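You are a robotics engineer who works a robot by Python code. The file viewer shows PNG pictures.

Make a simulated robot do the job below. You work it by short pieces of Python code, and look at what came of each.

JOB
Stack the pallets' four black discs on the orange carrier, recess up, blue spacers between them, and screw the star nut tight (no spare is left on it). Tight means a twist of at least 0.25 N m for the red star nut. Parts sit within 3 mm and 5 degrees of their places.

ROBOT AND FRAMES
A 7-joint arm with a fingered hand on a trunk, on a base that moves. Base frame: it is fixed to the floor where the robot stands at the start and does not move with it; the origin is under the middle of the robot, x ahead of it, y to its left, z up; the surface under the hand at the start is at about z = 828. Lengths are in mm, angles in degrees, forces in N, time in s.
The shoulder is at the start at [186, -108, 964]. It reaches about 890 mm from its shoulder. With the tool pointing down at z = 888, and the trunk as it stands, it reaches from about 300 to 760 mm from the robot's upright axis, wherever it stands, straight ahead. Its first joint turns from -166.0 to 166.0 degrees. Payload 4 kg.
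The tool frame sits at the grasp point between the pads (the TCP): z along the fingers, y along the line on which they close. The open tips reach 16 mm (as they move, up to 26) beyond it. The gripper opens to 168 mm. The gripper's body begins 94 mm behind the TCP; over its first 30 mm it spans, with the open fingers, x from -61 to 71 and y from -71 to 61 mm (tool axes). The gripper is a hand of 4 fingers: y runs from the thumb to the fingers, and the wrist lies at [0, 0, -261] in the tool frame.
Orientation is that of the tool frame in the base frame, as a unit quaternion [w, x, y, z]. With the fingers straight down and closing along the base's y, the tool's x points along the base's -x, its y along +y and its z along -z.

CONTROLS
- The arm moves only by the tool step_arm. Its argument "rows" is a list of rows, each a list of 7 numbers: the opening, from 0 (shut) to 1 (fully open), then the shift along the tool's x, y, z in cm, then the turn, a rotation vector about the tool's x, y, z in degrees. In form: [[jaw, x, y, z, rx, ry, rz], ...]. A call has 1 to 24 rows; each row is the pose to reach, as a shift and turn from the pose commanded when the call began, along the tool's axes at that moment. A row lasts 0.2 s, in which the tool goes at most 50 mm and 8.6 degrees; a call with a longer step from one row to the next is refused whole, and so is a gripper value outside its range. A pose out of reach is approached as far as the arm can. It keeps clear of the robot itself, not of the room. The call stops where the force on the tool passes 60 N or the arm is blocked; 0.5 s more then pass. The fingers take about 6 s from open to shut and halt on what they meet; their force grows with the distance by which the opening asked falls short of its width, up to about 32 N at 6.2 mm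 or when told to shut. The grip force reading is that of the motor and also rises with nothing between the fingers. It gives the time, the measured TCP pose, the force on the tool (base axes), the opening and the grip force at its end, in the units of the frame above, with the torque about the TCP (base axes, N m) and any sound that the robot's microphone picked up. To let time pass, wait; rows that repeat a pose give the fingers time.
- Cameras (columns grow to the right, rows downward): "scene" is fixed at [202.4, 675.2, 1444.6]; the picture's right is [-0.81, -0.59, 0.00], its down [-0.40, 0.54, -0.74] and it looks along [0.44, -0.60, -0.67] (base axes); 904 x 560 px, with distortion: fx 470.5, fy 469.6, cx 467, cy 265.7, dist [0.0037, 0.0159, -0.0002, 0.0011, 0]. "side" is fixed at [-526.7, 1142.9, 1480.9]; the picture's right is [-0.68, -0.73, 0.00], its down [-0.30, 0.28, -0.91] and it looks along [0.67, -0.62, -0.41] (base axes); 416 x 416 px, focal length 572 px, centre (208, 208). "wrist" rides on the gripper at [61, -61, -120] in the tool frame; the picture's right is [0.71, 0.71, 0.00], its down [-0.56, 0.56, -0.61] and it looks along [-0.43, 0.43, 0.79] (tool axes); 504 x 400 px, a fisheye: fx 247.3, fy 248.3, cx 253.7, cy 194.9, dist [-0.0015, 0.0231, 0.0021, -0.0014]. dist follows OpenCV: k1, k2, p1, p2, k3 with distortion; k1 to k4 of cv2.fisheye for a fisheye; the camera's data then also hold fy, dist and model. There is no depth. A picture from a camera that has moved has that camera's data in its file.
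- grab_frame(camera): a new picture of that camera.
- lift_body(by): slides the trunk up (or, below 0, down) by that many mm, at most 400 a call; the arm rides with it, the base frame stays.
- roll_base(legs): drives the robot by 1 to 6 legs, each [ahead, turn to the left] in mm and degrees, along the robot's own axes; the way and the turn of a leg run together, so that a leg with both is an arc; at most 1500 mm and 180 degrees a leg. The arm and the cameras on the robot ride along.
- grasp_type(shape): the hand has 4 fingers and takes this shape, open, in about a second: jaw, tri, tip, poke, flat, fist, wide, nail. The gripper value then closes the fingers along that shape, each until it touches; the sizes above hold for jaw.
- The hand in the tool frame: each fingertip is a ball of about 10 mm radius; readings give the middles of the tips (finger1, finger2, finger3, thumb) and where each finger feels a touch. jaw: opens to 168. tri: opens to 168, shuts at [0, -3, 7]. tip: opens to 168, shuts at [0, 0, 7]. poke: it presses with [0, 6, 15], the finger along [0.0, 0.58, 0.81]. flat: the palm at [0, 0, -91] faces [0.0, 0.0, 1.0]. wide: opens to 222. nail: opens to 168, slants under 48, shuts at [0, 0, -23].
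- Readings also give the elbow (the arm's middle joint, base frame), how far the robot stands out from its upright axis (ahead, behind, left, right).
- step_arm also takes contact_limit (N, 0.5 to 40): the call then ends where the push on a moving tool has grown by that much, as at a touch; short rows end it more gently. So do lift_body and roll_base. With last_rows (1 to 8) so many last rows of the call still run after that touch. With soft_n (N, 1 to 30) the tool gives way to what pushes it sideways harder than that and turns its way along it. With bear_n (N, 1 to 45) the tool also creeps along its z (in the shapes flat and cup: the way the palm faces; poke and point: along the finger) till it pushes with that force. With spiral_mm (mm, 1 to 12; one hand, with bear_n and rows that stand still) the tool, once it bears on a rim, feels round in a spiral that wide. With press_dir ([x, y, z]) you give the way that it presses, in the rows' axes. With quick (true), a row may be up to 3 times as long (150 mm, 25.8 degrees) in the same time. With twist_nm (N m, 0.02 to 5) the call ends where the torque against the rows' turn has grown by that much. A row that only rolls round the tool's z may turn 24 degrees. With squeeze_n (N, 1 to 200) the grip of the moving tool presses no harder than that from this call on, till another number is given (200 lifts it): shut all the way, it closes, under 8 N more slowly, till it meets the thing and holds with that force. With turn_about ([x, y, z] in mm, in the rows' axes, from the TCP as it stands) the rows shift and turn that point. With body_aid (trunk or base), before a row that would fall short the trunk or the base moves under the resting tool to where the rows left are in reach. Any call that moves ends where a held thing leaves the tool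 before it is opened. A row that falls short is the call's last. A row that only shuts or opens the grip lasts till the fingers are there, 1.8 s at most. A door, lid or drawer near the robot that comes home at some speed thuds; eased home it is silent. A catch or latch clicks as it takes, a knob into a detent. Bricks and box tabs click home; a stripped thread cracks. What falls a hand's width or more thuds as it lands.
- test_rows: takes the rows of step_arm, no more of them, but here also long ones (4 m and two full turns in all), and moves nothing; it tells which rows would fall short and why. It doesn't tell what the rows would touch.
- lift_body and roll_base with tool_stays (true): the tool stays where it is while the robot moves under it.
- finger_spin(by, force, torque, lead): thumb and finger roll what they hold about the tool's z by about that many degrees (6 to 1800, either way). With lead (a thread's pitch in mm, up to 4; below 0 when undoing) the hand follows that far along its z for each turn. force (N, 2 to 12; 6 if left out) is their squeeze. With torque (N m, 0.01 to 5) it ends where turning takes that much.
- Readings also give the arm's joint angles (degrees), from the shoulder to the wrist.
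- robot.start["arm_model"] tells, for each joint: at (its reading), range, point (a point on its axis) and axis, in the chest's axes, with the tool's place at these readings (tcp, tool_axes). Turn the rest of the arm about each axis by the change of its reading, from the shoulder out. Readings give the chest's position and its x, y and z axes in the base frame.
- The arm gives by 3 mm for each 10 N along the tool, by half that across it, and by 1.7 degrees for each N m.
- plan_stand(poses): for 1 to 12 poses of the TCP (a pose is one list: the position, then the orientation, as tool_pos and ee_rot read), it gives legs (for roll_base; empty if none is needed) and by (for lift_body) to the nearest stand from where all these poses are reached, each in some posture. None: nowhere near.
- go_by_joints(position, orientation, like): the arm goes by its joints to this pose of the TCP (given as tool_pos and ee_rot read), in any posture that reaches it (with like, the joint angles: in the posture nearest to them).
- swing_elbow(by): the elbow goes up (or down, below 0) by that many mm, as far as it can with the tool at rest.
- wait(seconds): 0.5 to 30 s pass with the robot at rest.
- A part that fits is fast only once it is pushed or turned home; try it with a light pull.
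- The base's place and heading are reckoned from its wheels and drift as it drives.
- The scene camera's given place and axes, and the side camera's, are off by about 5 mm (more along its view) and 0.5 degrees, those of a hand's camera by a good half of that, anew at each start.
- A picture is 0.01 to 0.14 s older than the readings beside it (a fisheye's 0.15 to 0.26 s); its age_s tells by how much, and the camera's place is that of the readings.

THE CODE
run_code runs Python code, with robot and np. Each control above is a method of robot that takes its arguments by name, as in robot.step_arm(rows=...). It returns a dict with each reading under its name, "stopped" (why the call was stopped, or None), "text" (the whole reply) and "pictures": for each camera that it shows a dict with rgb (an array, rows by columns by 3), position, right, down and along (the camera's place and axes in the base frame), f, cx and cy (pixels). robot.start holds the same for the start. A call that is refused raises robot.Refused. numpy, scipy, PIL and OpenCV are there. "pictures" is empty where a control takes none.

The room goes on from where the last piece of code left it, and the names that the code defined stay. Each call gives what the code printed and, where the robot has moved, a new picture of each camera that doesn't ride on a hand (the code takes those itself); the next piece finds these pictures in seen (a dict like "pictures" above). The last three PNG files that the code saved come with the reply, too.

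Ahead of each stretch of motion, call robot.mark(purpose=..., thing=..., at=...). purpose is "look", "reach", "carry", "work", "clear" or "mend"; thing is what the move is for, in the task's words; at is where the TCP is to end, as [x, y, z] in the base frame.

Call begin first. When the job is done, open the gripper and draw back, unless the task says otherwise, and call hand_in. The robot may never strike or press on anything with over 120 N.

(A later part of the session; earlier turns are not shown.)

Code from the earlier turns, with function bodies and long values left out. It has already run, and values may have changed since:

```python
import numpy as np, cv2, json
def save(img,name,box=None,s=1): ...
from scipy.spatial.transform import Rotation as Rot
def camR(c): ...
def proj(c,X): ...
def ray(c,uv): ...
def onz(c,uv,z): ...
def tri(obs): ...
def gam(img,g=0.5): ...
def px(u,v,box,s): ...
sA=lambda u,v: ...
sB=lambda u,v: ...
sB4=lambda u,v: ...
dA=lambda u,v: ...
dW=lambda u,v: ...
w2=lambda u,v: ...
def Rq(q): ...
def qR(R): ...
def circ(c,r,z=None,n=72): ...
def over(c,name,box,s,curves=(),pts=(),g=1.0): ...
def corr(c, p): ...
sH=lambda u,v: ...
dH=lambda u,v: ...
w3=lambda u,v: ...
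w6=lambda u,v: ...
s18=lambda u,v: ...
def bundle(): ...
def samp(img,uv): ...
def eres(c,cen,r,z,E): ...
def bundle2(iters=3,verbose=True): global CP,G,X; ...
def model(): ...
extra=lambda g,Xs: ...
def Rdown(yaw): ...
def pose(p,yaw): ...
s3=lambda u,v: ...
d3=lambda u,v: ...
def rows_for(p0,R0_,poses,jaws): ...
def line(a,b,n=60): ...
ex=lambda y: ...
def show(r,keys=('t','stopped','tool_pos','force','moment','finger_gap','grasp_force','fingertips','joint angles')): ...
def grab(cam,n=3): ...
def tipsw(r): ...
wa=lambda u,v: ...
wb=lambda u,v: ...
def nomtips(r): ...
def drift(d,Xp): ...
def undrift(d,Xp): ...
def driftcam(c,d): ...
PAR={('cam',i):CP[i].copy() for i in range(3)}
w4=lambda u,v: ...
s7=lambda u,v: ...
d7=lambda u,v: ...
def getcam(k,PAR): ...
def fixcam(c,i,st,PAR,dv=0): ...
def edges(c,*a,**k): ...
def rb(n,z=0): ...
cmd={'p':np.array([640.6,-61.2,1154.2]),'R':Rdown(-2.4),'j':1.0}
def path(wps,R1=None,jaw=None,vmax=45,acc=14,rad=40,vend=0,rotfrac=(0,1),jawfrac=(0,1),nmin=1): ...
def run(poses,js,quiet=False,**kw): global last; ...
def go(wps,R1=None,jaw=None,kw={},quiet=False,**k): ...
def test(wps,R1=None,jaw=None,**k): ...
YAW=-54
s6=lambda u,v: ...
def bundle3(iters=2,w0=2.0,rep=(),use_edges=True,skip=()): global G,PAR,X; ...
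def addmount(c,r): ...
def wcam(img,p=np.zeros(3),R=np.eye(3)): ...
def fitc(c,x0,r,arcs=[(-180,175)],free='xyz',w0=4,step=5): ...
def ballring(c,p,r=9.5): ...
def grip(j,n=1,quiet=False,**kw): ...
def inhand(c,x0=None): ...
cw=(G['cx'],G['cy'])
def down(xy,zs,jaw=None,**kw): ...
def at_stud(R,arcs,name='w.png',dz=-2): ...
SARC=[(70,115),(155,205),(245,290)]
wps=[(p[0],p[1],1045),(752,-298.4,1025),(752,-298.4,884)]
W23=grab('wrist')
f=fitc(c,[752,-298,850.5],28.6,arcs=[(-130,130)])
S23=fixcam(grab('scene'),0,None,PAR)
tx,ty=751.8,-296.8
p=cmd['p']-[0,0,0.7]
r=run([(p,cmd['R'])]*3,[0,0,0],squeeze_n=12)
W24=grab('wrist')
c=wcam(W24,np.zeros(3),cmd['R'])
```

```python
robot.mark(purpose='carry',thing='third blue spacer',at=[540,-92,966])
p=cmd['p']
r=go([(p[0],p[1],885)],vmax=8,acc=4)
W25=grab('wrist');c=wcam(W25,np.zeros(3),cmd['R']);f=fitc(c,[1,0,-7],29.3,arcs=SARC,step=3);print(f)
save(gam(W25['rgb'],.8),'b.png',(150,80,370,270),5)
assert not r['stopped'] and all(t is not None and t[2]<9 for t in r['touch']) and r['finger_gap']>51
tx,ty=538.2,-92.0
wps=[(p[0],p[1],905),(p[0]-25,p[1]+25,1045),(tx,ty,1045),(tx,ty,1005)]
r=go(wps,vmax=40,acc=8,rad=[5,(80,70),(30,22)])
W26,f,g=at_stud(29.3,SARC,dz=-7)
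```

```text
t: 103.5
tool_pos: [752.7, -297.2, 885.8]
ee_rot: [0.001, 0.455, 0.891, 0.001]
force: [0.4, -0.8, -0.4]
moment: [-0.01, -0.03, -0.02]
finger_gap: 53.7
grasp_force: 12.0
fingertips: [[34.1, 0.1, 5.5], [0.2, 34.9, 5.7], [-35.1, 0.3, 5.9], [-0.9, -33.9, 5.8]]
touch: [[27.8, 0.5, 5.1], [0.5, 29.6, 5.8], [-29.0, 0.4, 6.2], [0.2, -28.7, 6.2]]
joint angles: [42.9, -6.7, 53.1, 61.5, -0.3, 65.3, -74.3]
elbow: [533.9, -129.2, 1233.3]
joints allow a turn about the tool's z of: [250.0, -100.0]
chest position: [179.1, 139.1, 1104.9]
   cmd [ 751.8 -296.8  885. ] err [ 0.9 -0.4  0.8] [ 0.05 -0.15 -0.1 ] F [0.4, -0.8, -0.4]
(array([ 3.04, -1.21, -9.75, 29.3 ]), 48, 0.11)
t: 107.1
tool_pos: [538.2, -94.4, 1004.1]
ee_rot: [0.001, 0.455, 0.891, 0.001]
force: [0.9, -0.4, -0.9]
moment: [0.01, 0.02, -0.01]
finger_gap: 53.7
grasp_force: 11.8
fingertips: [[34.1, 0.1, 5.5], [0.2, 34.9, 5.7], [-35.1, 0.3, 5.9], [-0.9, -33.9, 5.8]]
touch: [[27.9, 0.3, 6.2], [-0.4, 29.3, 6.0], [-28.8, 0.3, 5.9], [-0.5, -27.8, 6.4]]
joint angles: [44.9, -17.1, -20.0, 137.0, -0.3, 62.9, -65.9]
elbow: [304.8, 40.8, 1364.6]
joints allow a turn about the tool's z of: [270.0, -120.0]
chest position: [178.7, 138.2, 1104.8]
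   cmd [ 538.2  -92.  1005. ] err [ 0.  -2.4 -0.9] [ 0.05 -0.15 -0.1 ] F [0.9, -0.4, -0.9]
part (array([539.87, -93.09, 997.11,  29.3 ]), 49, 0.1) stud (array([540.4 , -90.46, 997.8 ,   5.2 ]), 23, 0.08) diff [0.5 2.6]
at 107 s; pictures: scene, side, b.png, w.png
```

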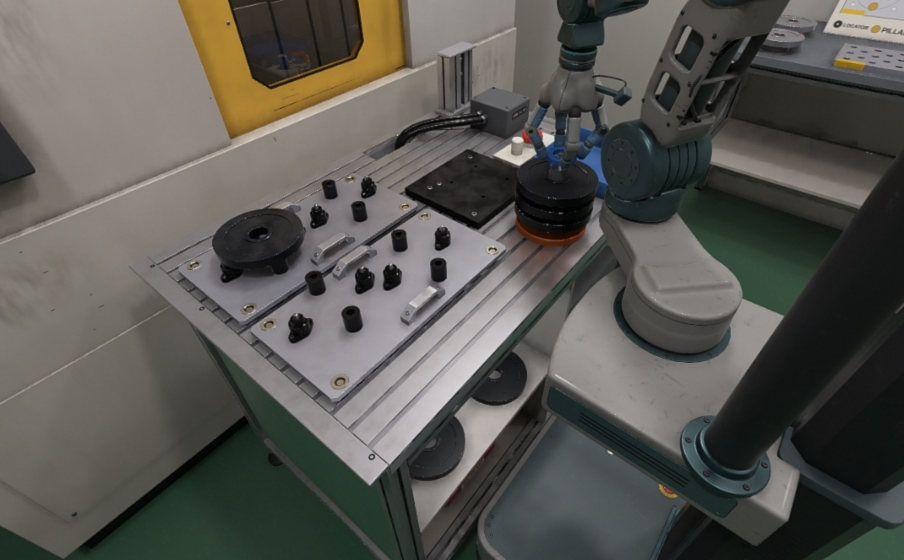

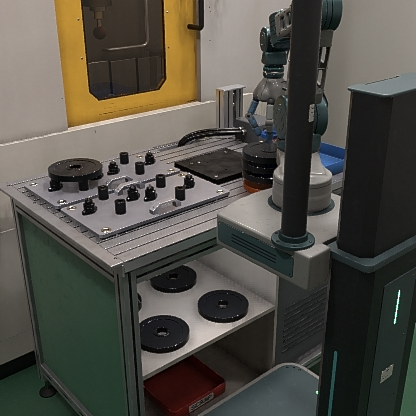

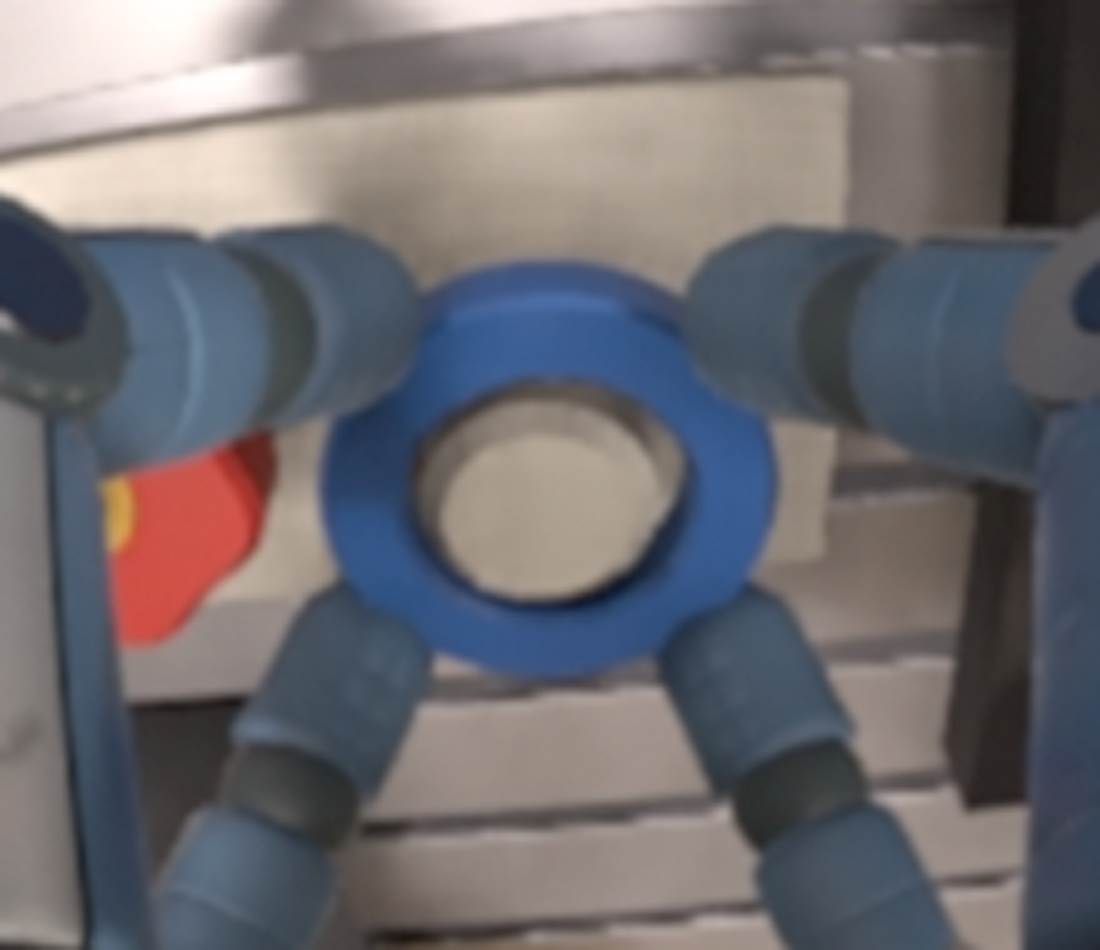

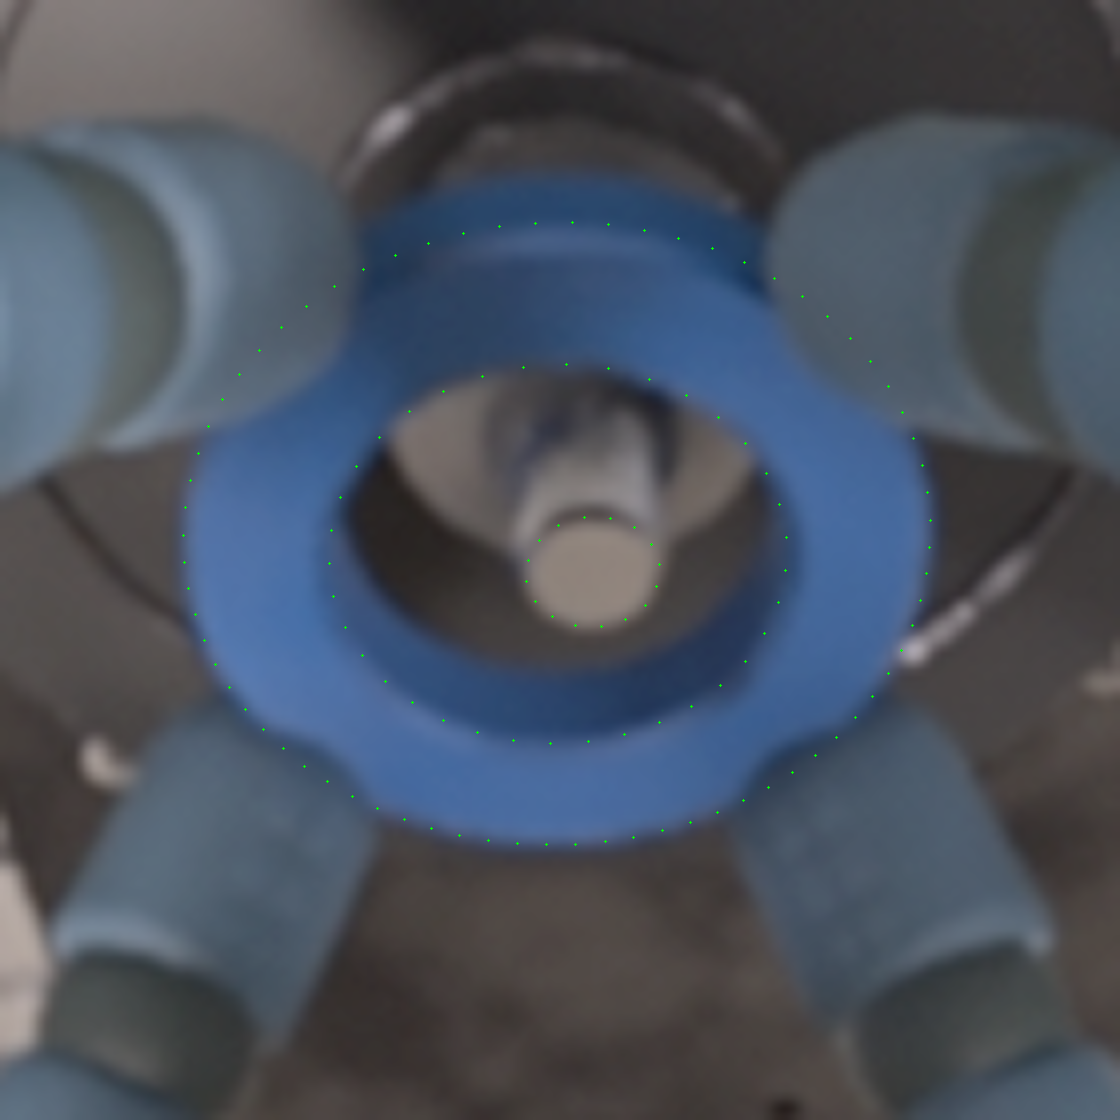

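```python
tx,ty=539.7,-89.5
r=down((tx,ty),[1002,997,993,990.5,988.5,986.5,984,979,974,970.5,968.5,967,965.5,964,962.5,961],contact_limit=8)
W27=grab('wrist');save(gam(W27['rgb'],.7),'w.png',(120,40,400,320),4)
J1=np.array(r['chest position'][:2])+60*np.array([np.cos(np.radians(-2.4)),np.sin(np.radians(-2.4))])
def slack(p,R):
    w=np.array(p)+R@np.array([0,0,-261]);h=np.linalg.norm(w[:2]-J1)-166;return round(553.4-np.hypot(h,w[2]-1104.5),1)
def lean(yaw,az,deg): # fingers point outward along azimuth az
    ax=np.array([np.sin(np.radians(az)),-np.cos(np.radians(az)),0]);return Rot.from_rotvec(ax*np.radians(deg)).as_matrix()@Rdown(yaw)
for dg in (0,2,3,3.5,4,5):
    print(dg,[slack((931.5,339,z),lean(YAW,16.3,dg)) for z in (897,920,935)], [slack((744.5,-364.4,z),lean(YAW,-44.7,dg)) for z in (865,895)])
print(slack((926,137.8,896.5),Rdown(YAW)),slack((925,134,938),Rdown(YAW)))
```

```text
STOPPED stopped in row 16: the force on the tool changed by as much as was asked; the commanded pose now lies on the row's line, as far along as the tool got
t: 110.9
tool_pos: [540.1, -91.4, 965.2]
ee_rot: [0.002, 0.454, 0.891, 0.003]
force: [0.4, -1.1, 1.6]
moment: [0.0, -0.02, 0.0]
finger_gap: 53.8
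grasp_force: 11.6
fingertips: [[34.1, 0.1, 5.5], [0.2, 34.9, 5.7], [-35.1, 0.3, 5.9], [-0.3, -35.2, 6.2]]
touch: [[27.4, -0.4, 6.0], [-0.1, 28.7, 5.8], [-28.7, -0.2, 6.1], [-0.3, -27.8, 6.3]]
joint angles: [44.4, -17.1, -16.2, 142.3, -0.3, 53.6, -65.4]
elbow: [317.8, 34.1, 1366.2]
joints allow a turn about the tool's z of: [270.0, -120.0]
chest position: [178.7, 138.1, 1104.7]
stopped in row 16: the force on the tool changed by as much as was asked; the commanded pose now lies on the row's line, as far along as the tool got
   cmd [540.1 -91.4 965.2] err [0. 0. 0.] [ 0.2  -0.36 -0.  ] F [0.4, -1.1, 1.6]
0 [np.float64(-5.3), np.float64(-7.9), np.float64(-10.2)] [np.float64(7.7), np.float64(5.7)]
2 [np.float64(3.8), np.float64(1.1), np.float64(-1.2)] [np.float64(16.8), np.float64(14.8)]
3 [np.float64(8.4), np.float64(5.6), np.float64(3.4)] [np.float64(21.4), np.float64(19.4)]
3.5 [np.float64(10.6), np.float64(7.9), np.float64(5.6)] [np.float64(23.7), np.float64(21.6)]
4 [np.float64(12.9), np.float64(10.2), np.float64(7.9)] [np.float64(25.9), np.float64(23.9)]
5 [np.float64(17.5), np.float64(14.7), np.float64(12.4)] [np.float64(30.5), np.float64(28.5)]
29.4 24.5
at 111 s; pictures: scene, side, w.png
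```

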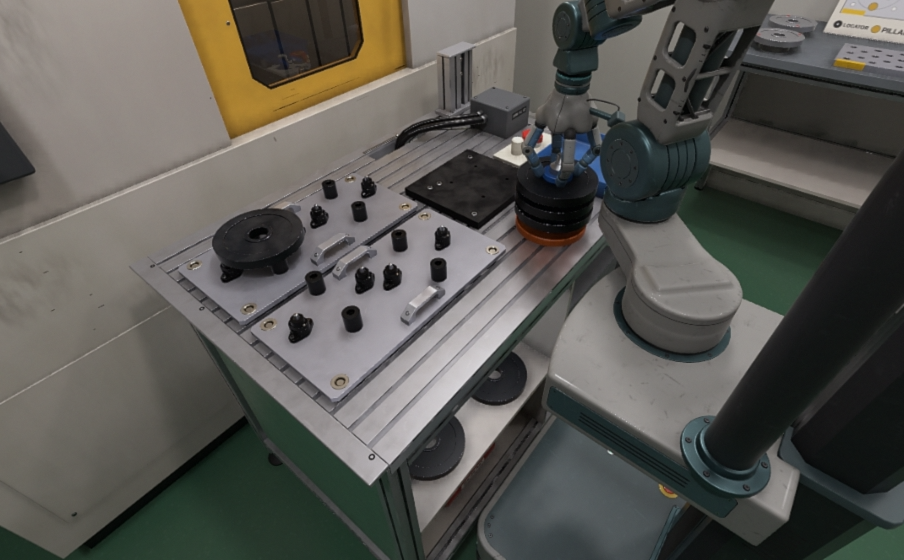

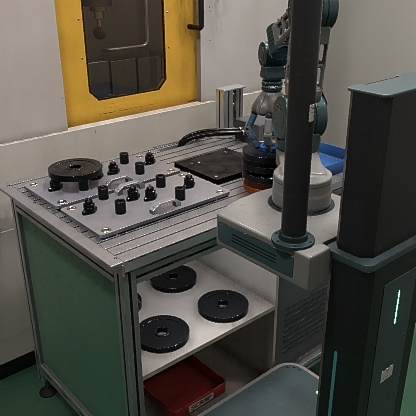

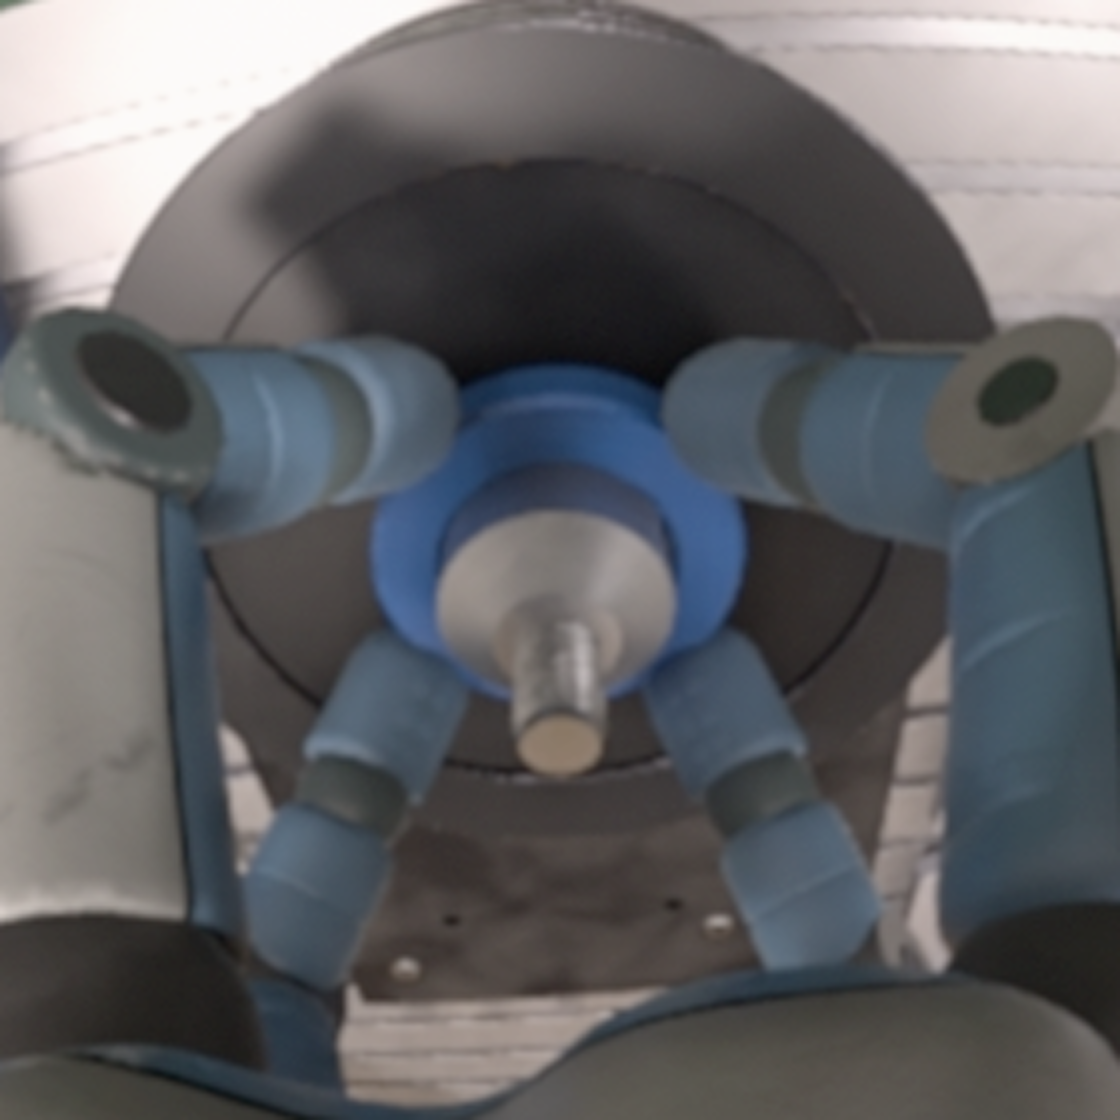

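```python
R4=lean(-29,16.3,3.5);u=np.array([np.cos(np.radians(16.3)),np.sin(np.radians(16.3)),0])
d=np.array([931.2,338.8,0]);p=cmd['p']
wps=[(p[0],p[1],1045),d-70*u+[0,0,1005],d+[0,0,929]]
test(wps,R4,jaw=1,rad=[(25,60),(150,70)],vmax=44,acc=9,rotfrac=(.2,.85))
robot.mark(purpose='clear',thing='third blue spacer',at=[540,-90,1035])
r=grip(0.43,1,quiet=True);print(r['finger_gap'],r.get('touch'))
assert r['finger_gap']>66
ps,js=path(wps,R4,jaw=1,rad=[(25,60),(150,70)],vmax=44,acc=9,rotfrac=(.2,.85),jawfrac=(0,.85))
assert robot.test_rows(rows=rows_for(cmd['p'],cmd['R'],ps,js))['text'].startswith('every')
robot.mark(purpose='reach',thing='fourth black disc',at=[d[0],d[1],896])
r=run(ps,js,squeeze_n=200)
W28=grab('wrist')
c=wcam(W28,cmd['p'],cmd['R']);f=fitc(c,[d[0],d[1],897],79.6,arcs=[(-35,35),(100,260)]);print(f)
over(c,'w.png',(0,0,504,300),3,[circ(f[0],79.6)],g=.6)
```

```text
20 every row is in reach
   cmd [539.7 -89.5 965.6] err [-0.4  0.7  0. ] [ 0.1  -0.31 -0.  ] F [-0.6, 0.5, 0.4]
73.0 None
t: 116.3
tool_pos: [931.9, 337.5, 930.0]
ee_rot: [0.026, 0.251, 0.967, 0.014]
force: [-0.1, 1.0, -1.1]
moment: [-0.02, 0.03, 0.0]
finger_gap: 167.0
grasp_force: 0.0
fingertips: [[92.9, -0.2, 6.1], [0.1, 94.0, 7.8], [-93.8, -0.4, 6.2], [0.1, -93.7, 6.1]]
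joint angles: [-13.9, -6.4, 64.6, 31.3, 1.1, 80.7, -44.2]
elbow: [642.6, 245.7, 1182.8]
joints allow a turn about the tool's z of: [240.0, -150.0]
chest position: [178.8, 138.3, 1104.8]
   cmd [931.2 338.8 929. ] err [ 0.7 -1.3  1. ] [-0.17  0.07 -0.11] F [-0.1, 1.0, -1.1]
(array([931.89, 339.34, 896.73,  79.6 ]), 36, 0.19)
at 116 s; pictures: scene, side, w.png
```

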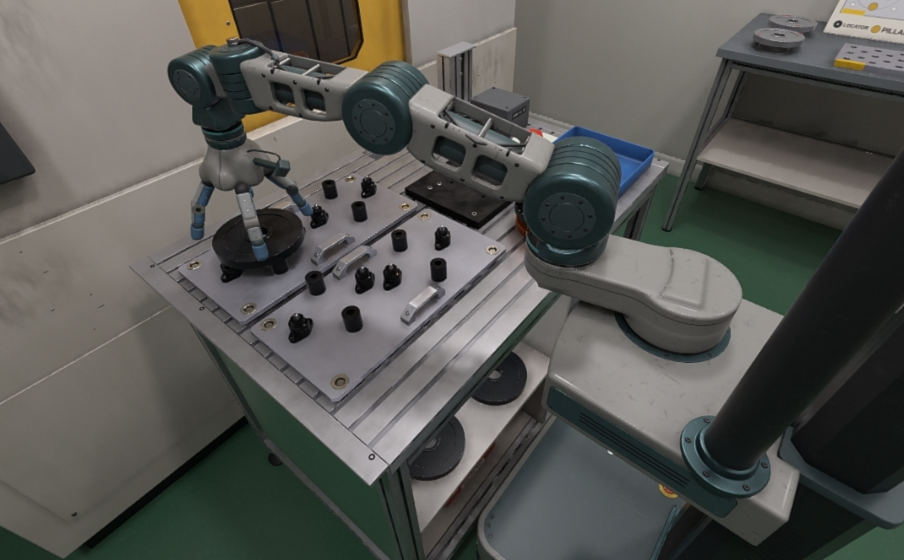

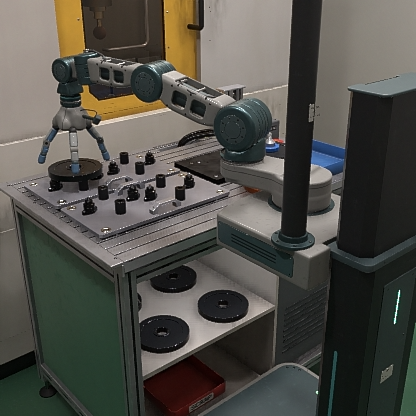

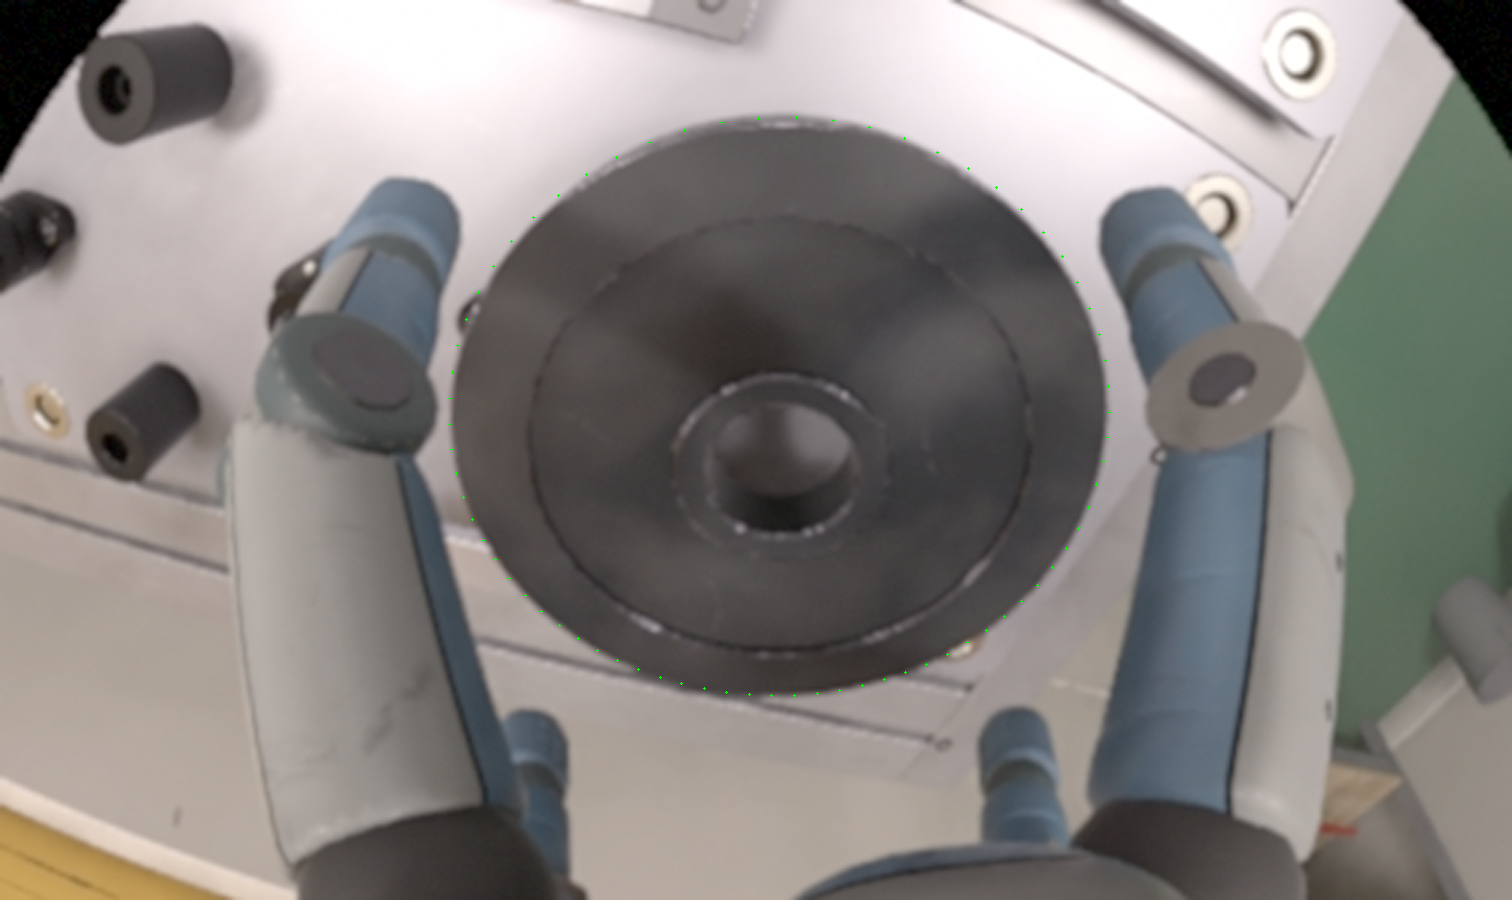

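```python
f=fitc(c,f[0][:3],79.6,arcs=[(30,330)]);print(f);f=f[0]
tgt=np.array([f[0]-0.9,f[1]+0.3,f[2]-0.3]);assert np.linalg.norm(tgt-[931,339.5,897])<3
r=go([tgt+[0,0,20],tgt],vmax=12,acc=6,rad=5,quiet=True)
assert not r['stopped'] and abs(r['force'][2])<4
def inhand4():
    c=wcam(grab('wrist'),np.zeros(3),cmd['R']);f=fitc(c,[0,0,0],79.6,arcs=[(-28,-12),(12,28),(125,142),(160,200)],step=2);print('in hand',f);return c,f[0]
c,f=inhand4()
assert np.hypot(f[0]-.9,f[1]+.4)<2.8 and -3<f[2]<4
r=grip(0,2)
c,f=inhand4()
over(c,'w.png',(80,20,440,300),4,[circ(f,79.6)],g=.6)
```

```text
(array([933.05, 339.67, 895.98,  79.6 ]), 54, 0.09)
   cmd [932.2 340.  895.7] err [ 1.6 -2.3 -0.2] [-0.17  0.07 -0.11] F [-0.5, 0.9, 0.5]
in hand (array([ 0.1 ,  0.41, -0.27, 79.6 ]), 38, 0.12)
t: 119.0
tool_pos: [934.0, 337.7, 897.0]
ee_rot: [0.025, 0.25, 0.968, 0.015]
force: [-1.7, -0.9, 3.5]
mean force: [-1.27, -0.34, 1.29]
moment: [0.06, 0.03, 0.02]
finger_gap: 161.2
grasp_force: 31.5
fingertips: [[91.3, -0.1, 7.9], [-0.5, 86.6, 7.6], [-85.0, 0.6, 8.4], [-0.9, -87.3, 7.5]]
touch: [[80.8, -0.6, -6.1], [-0.2, 79.6, 1.6], [-77.8, 0.3, 0.7], [-0.2, -79.6, -6.4]]
joint angles: [-13.1, -7.3, 66.2, 35.1, 0.6, 75.4, -43.5]
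elbow: [644.5, 247.2, 1176.4]
joints allow a turn about the tool's z of: [220.0, -130.0]
chest position: [178.3, 138.1, 1104.8]
   cmd [932.2 340.  895.7] err [ 1.9 -2.3  1.3] [-0.04  0.16  0.04] F [-1.7, -0.9, 3.5]
in hand (array([ 0.77,  0.7 ,  0.98, 79.6 ]), 41, 0.13)
at 119 s; pictures: scene, side, w.png
```

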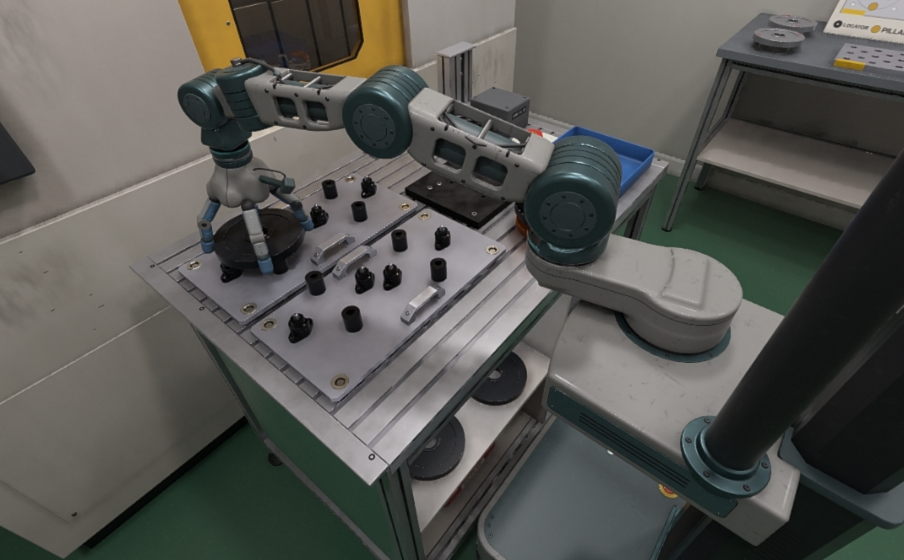

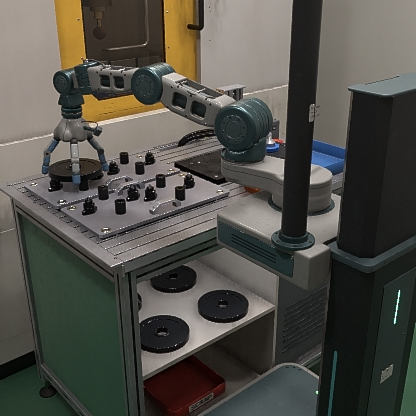

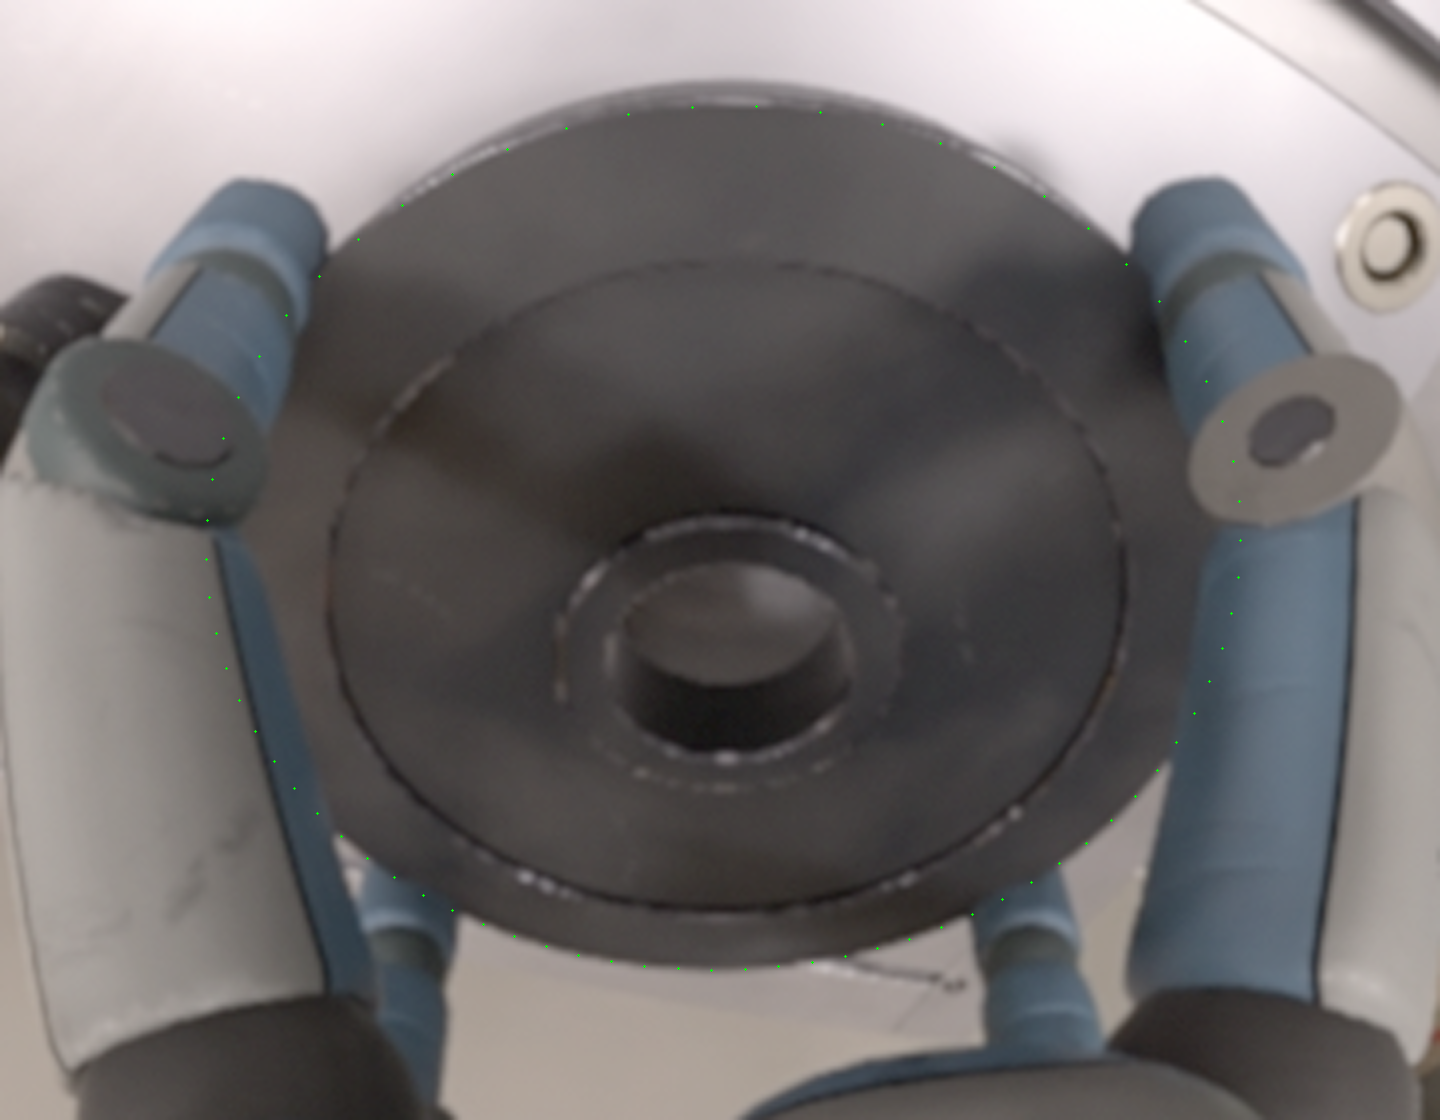

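```python
robot.mark(purpose='carry',thing='fourth black disc',at=[540,-92,979])
p=cmd['p'];tx,ty=539.3,-91.5
wps=[(p[0],p[1],925),p-110*u+[0,0,150],(tx,ty,1045),(tx,ty,998)]
k=dict(vmax=42,acc=6,rad=[8,(60,130),(35,22)])
ps,js=path(wps,**k);t=robot.test_rows(rows=rows_for(cmd['p'],cmd['R'],ps,js))['text'];print(len(ps),t.split('\n')[0],[slack(*q) for q in ps[:7]])
assert t.startswith('every')
r=run(ps,js)
D4ARC=[(-28,-12),(12,28),(125,142),(160,200)]
W29,f,g=at_stud(79.6,D4ARC,dz=1)
over(fixcam(grab('scene'),0,None,PAR),'a.png',(495,120,615,250),9,[circ(cw,79.6,998),circ(cw,79.6,978)],g=.6)
```

```text
24 every row is in reach [np.float64(9.5), np.float64(8.4), np.float64(7.9), np.float64(18.5), np.float64(32.4), np.float64(47.8), np.float64(65.1)]
STOPPED stopped in row 6: the held thing left the tool; the commanded pose is now the measured one
t: 120.6
tool_pos: [896.4, 326.7, 970.3]
ee_rot: [0.028, 0.252, 0.967, 0.015]
force: [1.0, 0.2, 0.4]
moment: [-0.02, -0.01, 0.01]
finger_gap: 32.4
grasp_force: 0.0
fingertips: [[21.9, 0.7, 5.6], [0.5, 23.3, 5.6], [-21.7, 0.4, 6.1], [0.2, -27.2, 7.4]]
joint angles: [-9.0, -12.9, 47.5, 54.5, 1.2, 74.5, -42.6]
elbow: [610.9, 228.9, 1255.9]
joints allow a turn about the tool's z of: [220.0, -130.0]
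chest position: [179.2, 138.3, 1104.7]
stopped in row 6: the held thing left the tool; the commanded pose is now the measured one
   cmd [896.4 326.7 970.3] err [0. 0. 0.] [-0.11 -0.18 -0.22] F [1.0, 0.2, 0.4]
part (array([867.82, 326.72, 990.88,  79.6 ]), 2, 0.0) stud (array([896.64, 328.41, 997.8 ,   5.2 ]), 2, 0.0) diff [28.8  1.7]
at 122 s; pictures: scene, side, w.png, a.png
```

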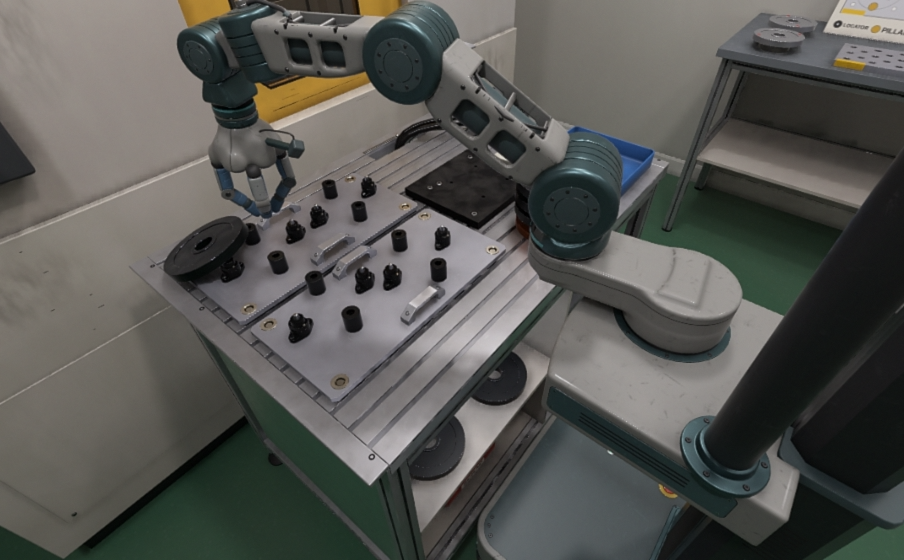

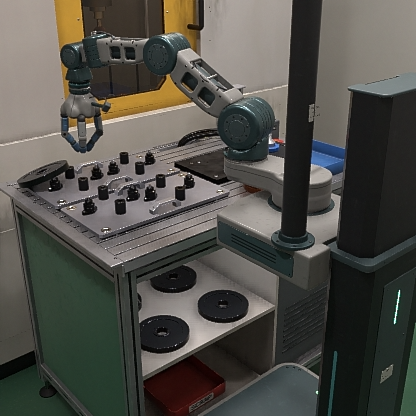

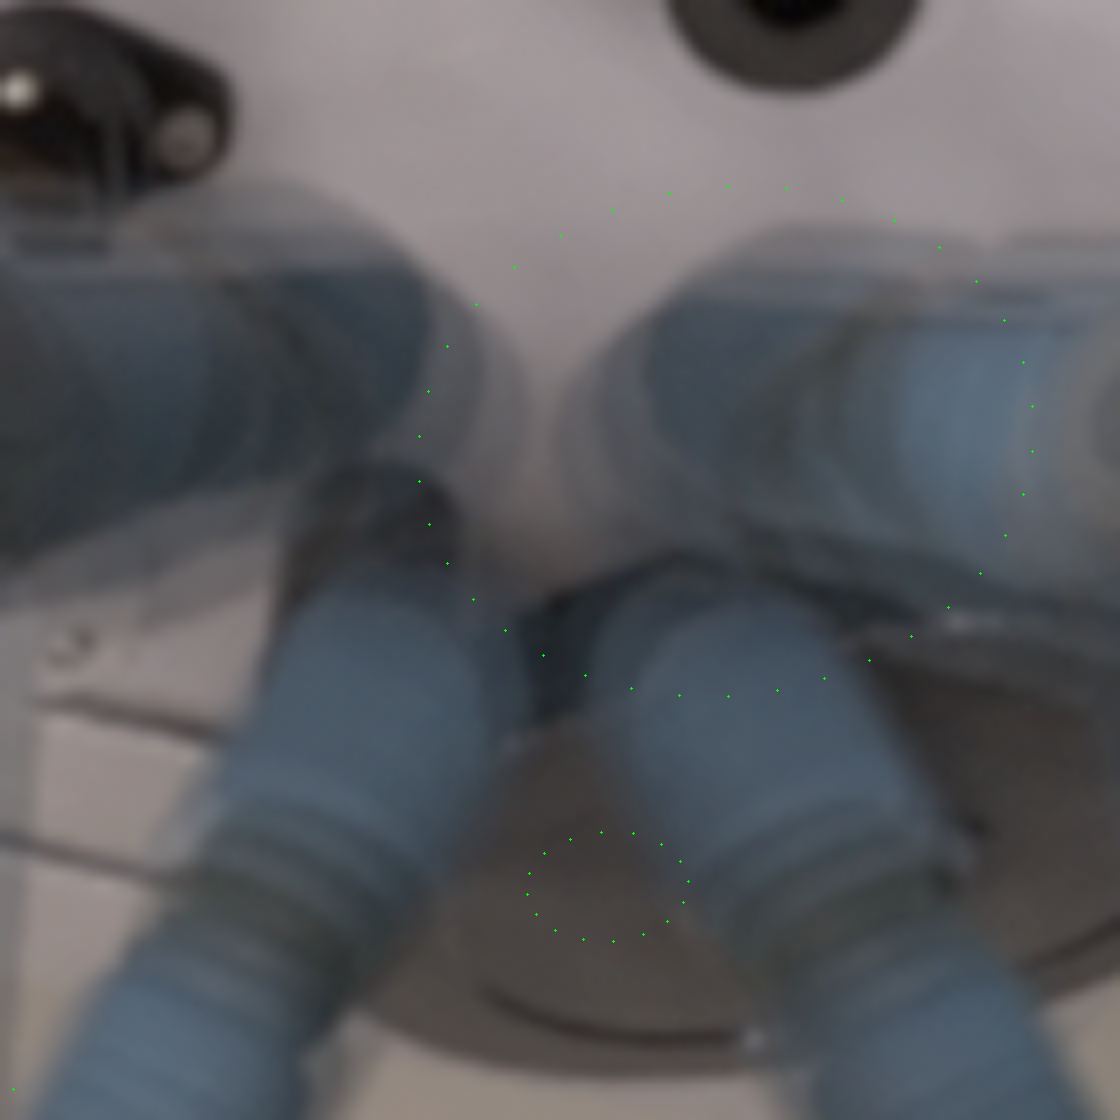

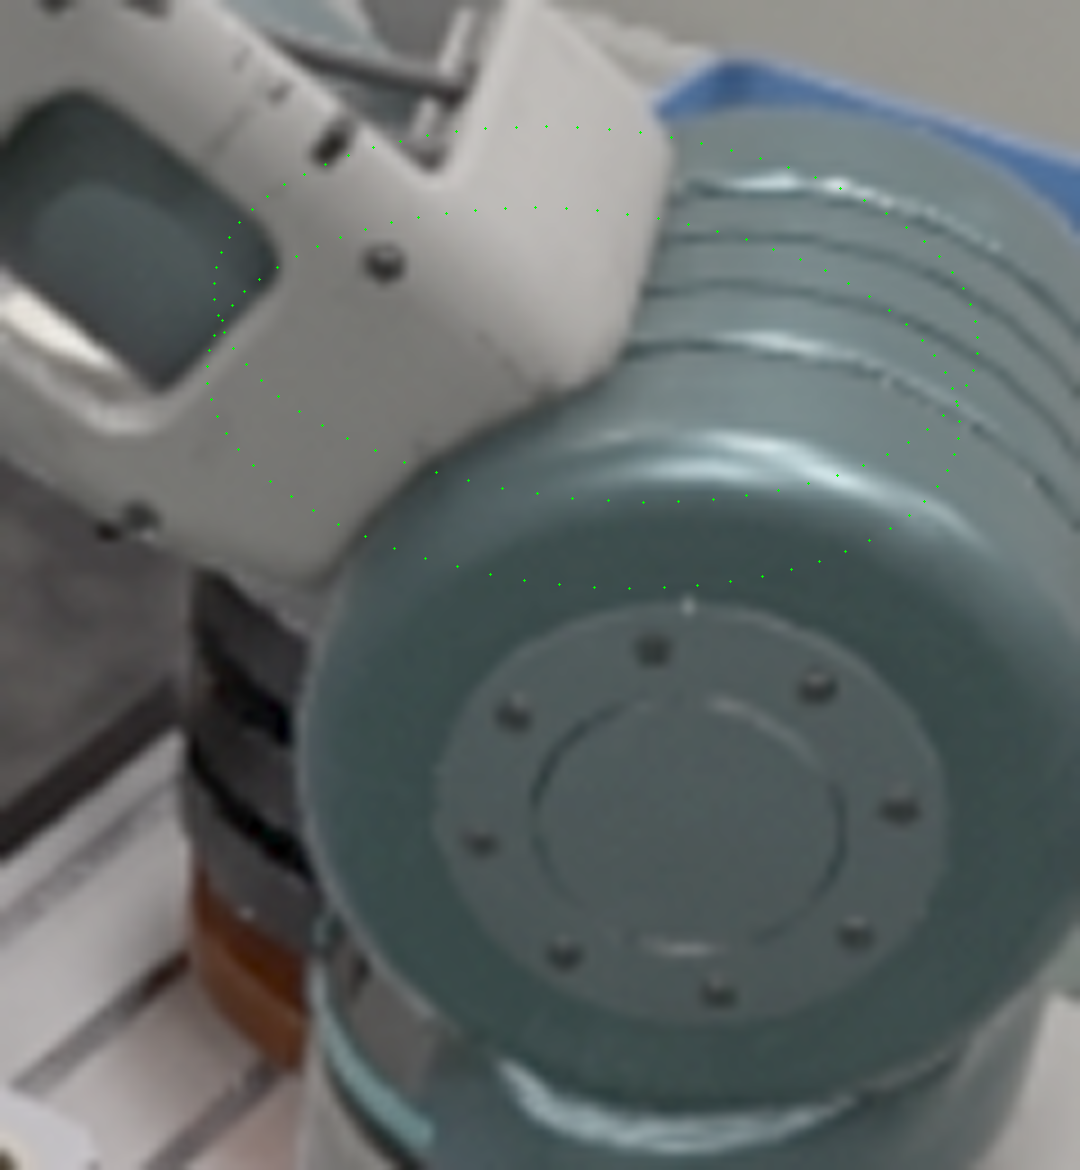

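```python
cmd['R']=Rq(r['ee_rot']);r30=r
W30=grab('wrist');S30=grab('scene',5);D30=grab('side',5)
save(gam(W30['rgb'],.6),'w.png',s=3)
save(gam(S30['rgb'],.55),'a.png',(120,190,300,320),8)
save(gam(D30['rgb'],.55),'b.png',(0,140,110,230),12)
```

```text
at 122 s; pictures: w.png, a.png, b.png
```

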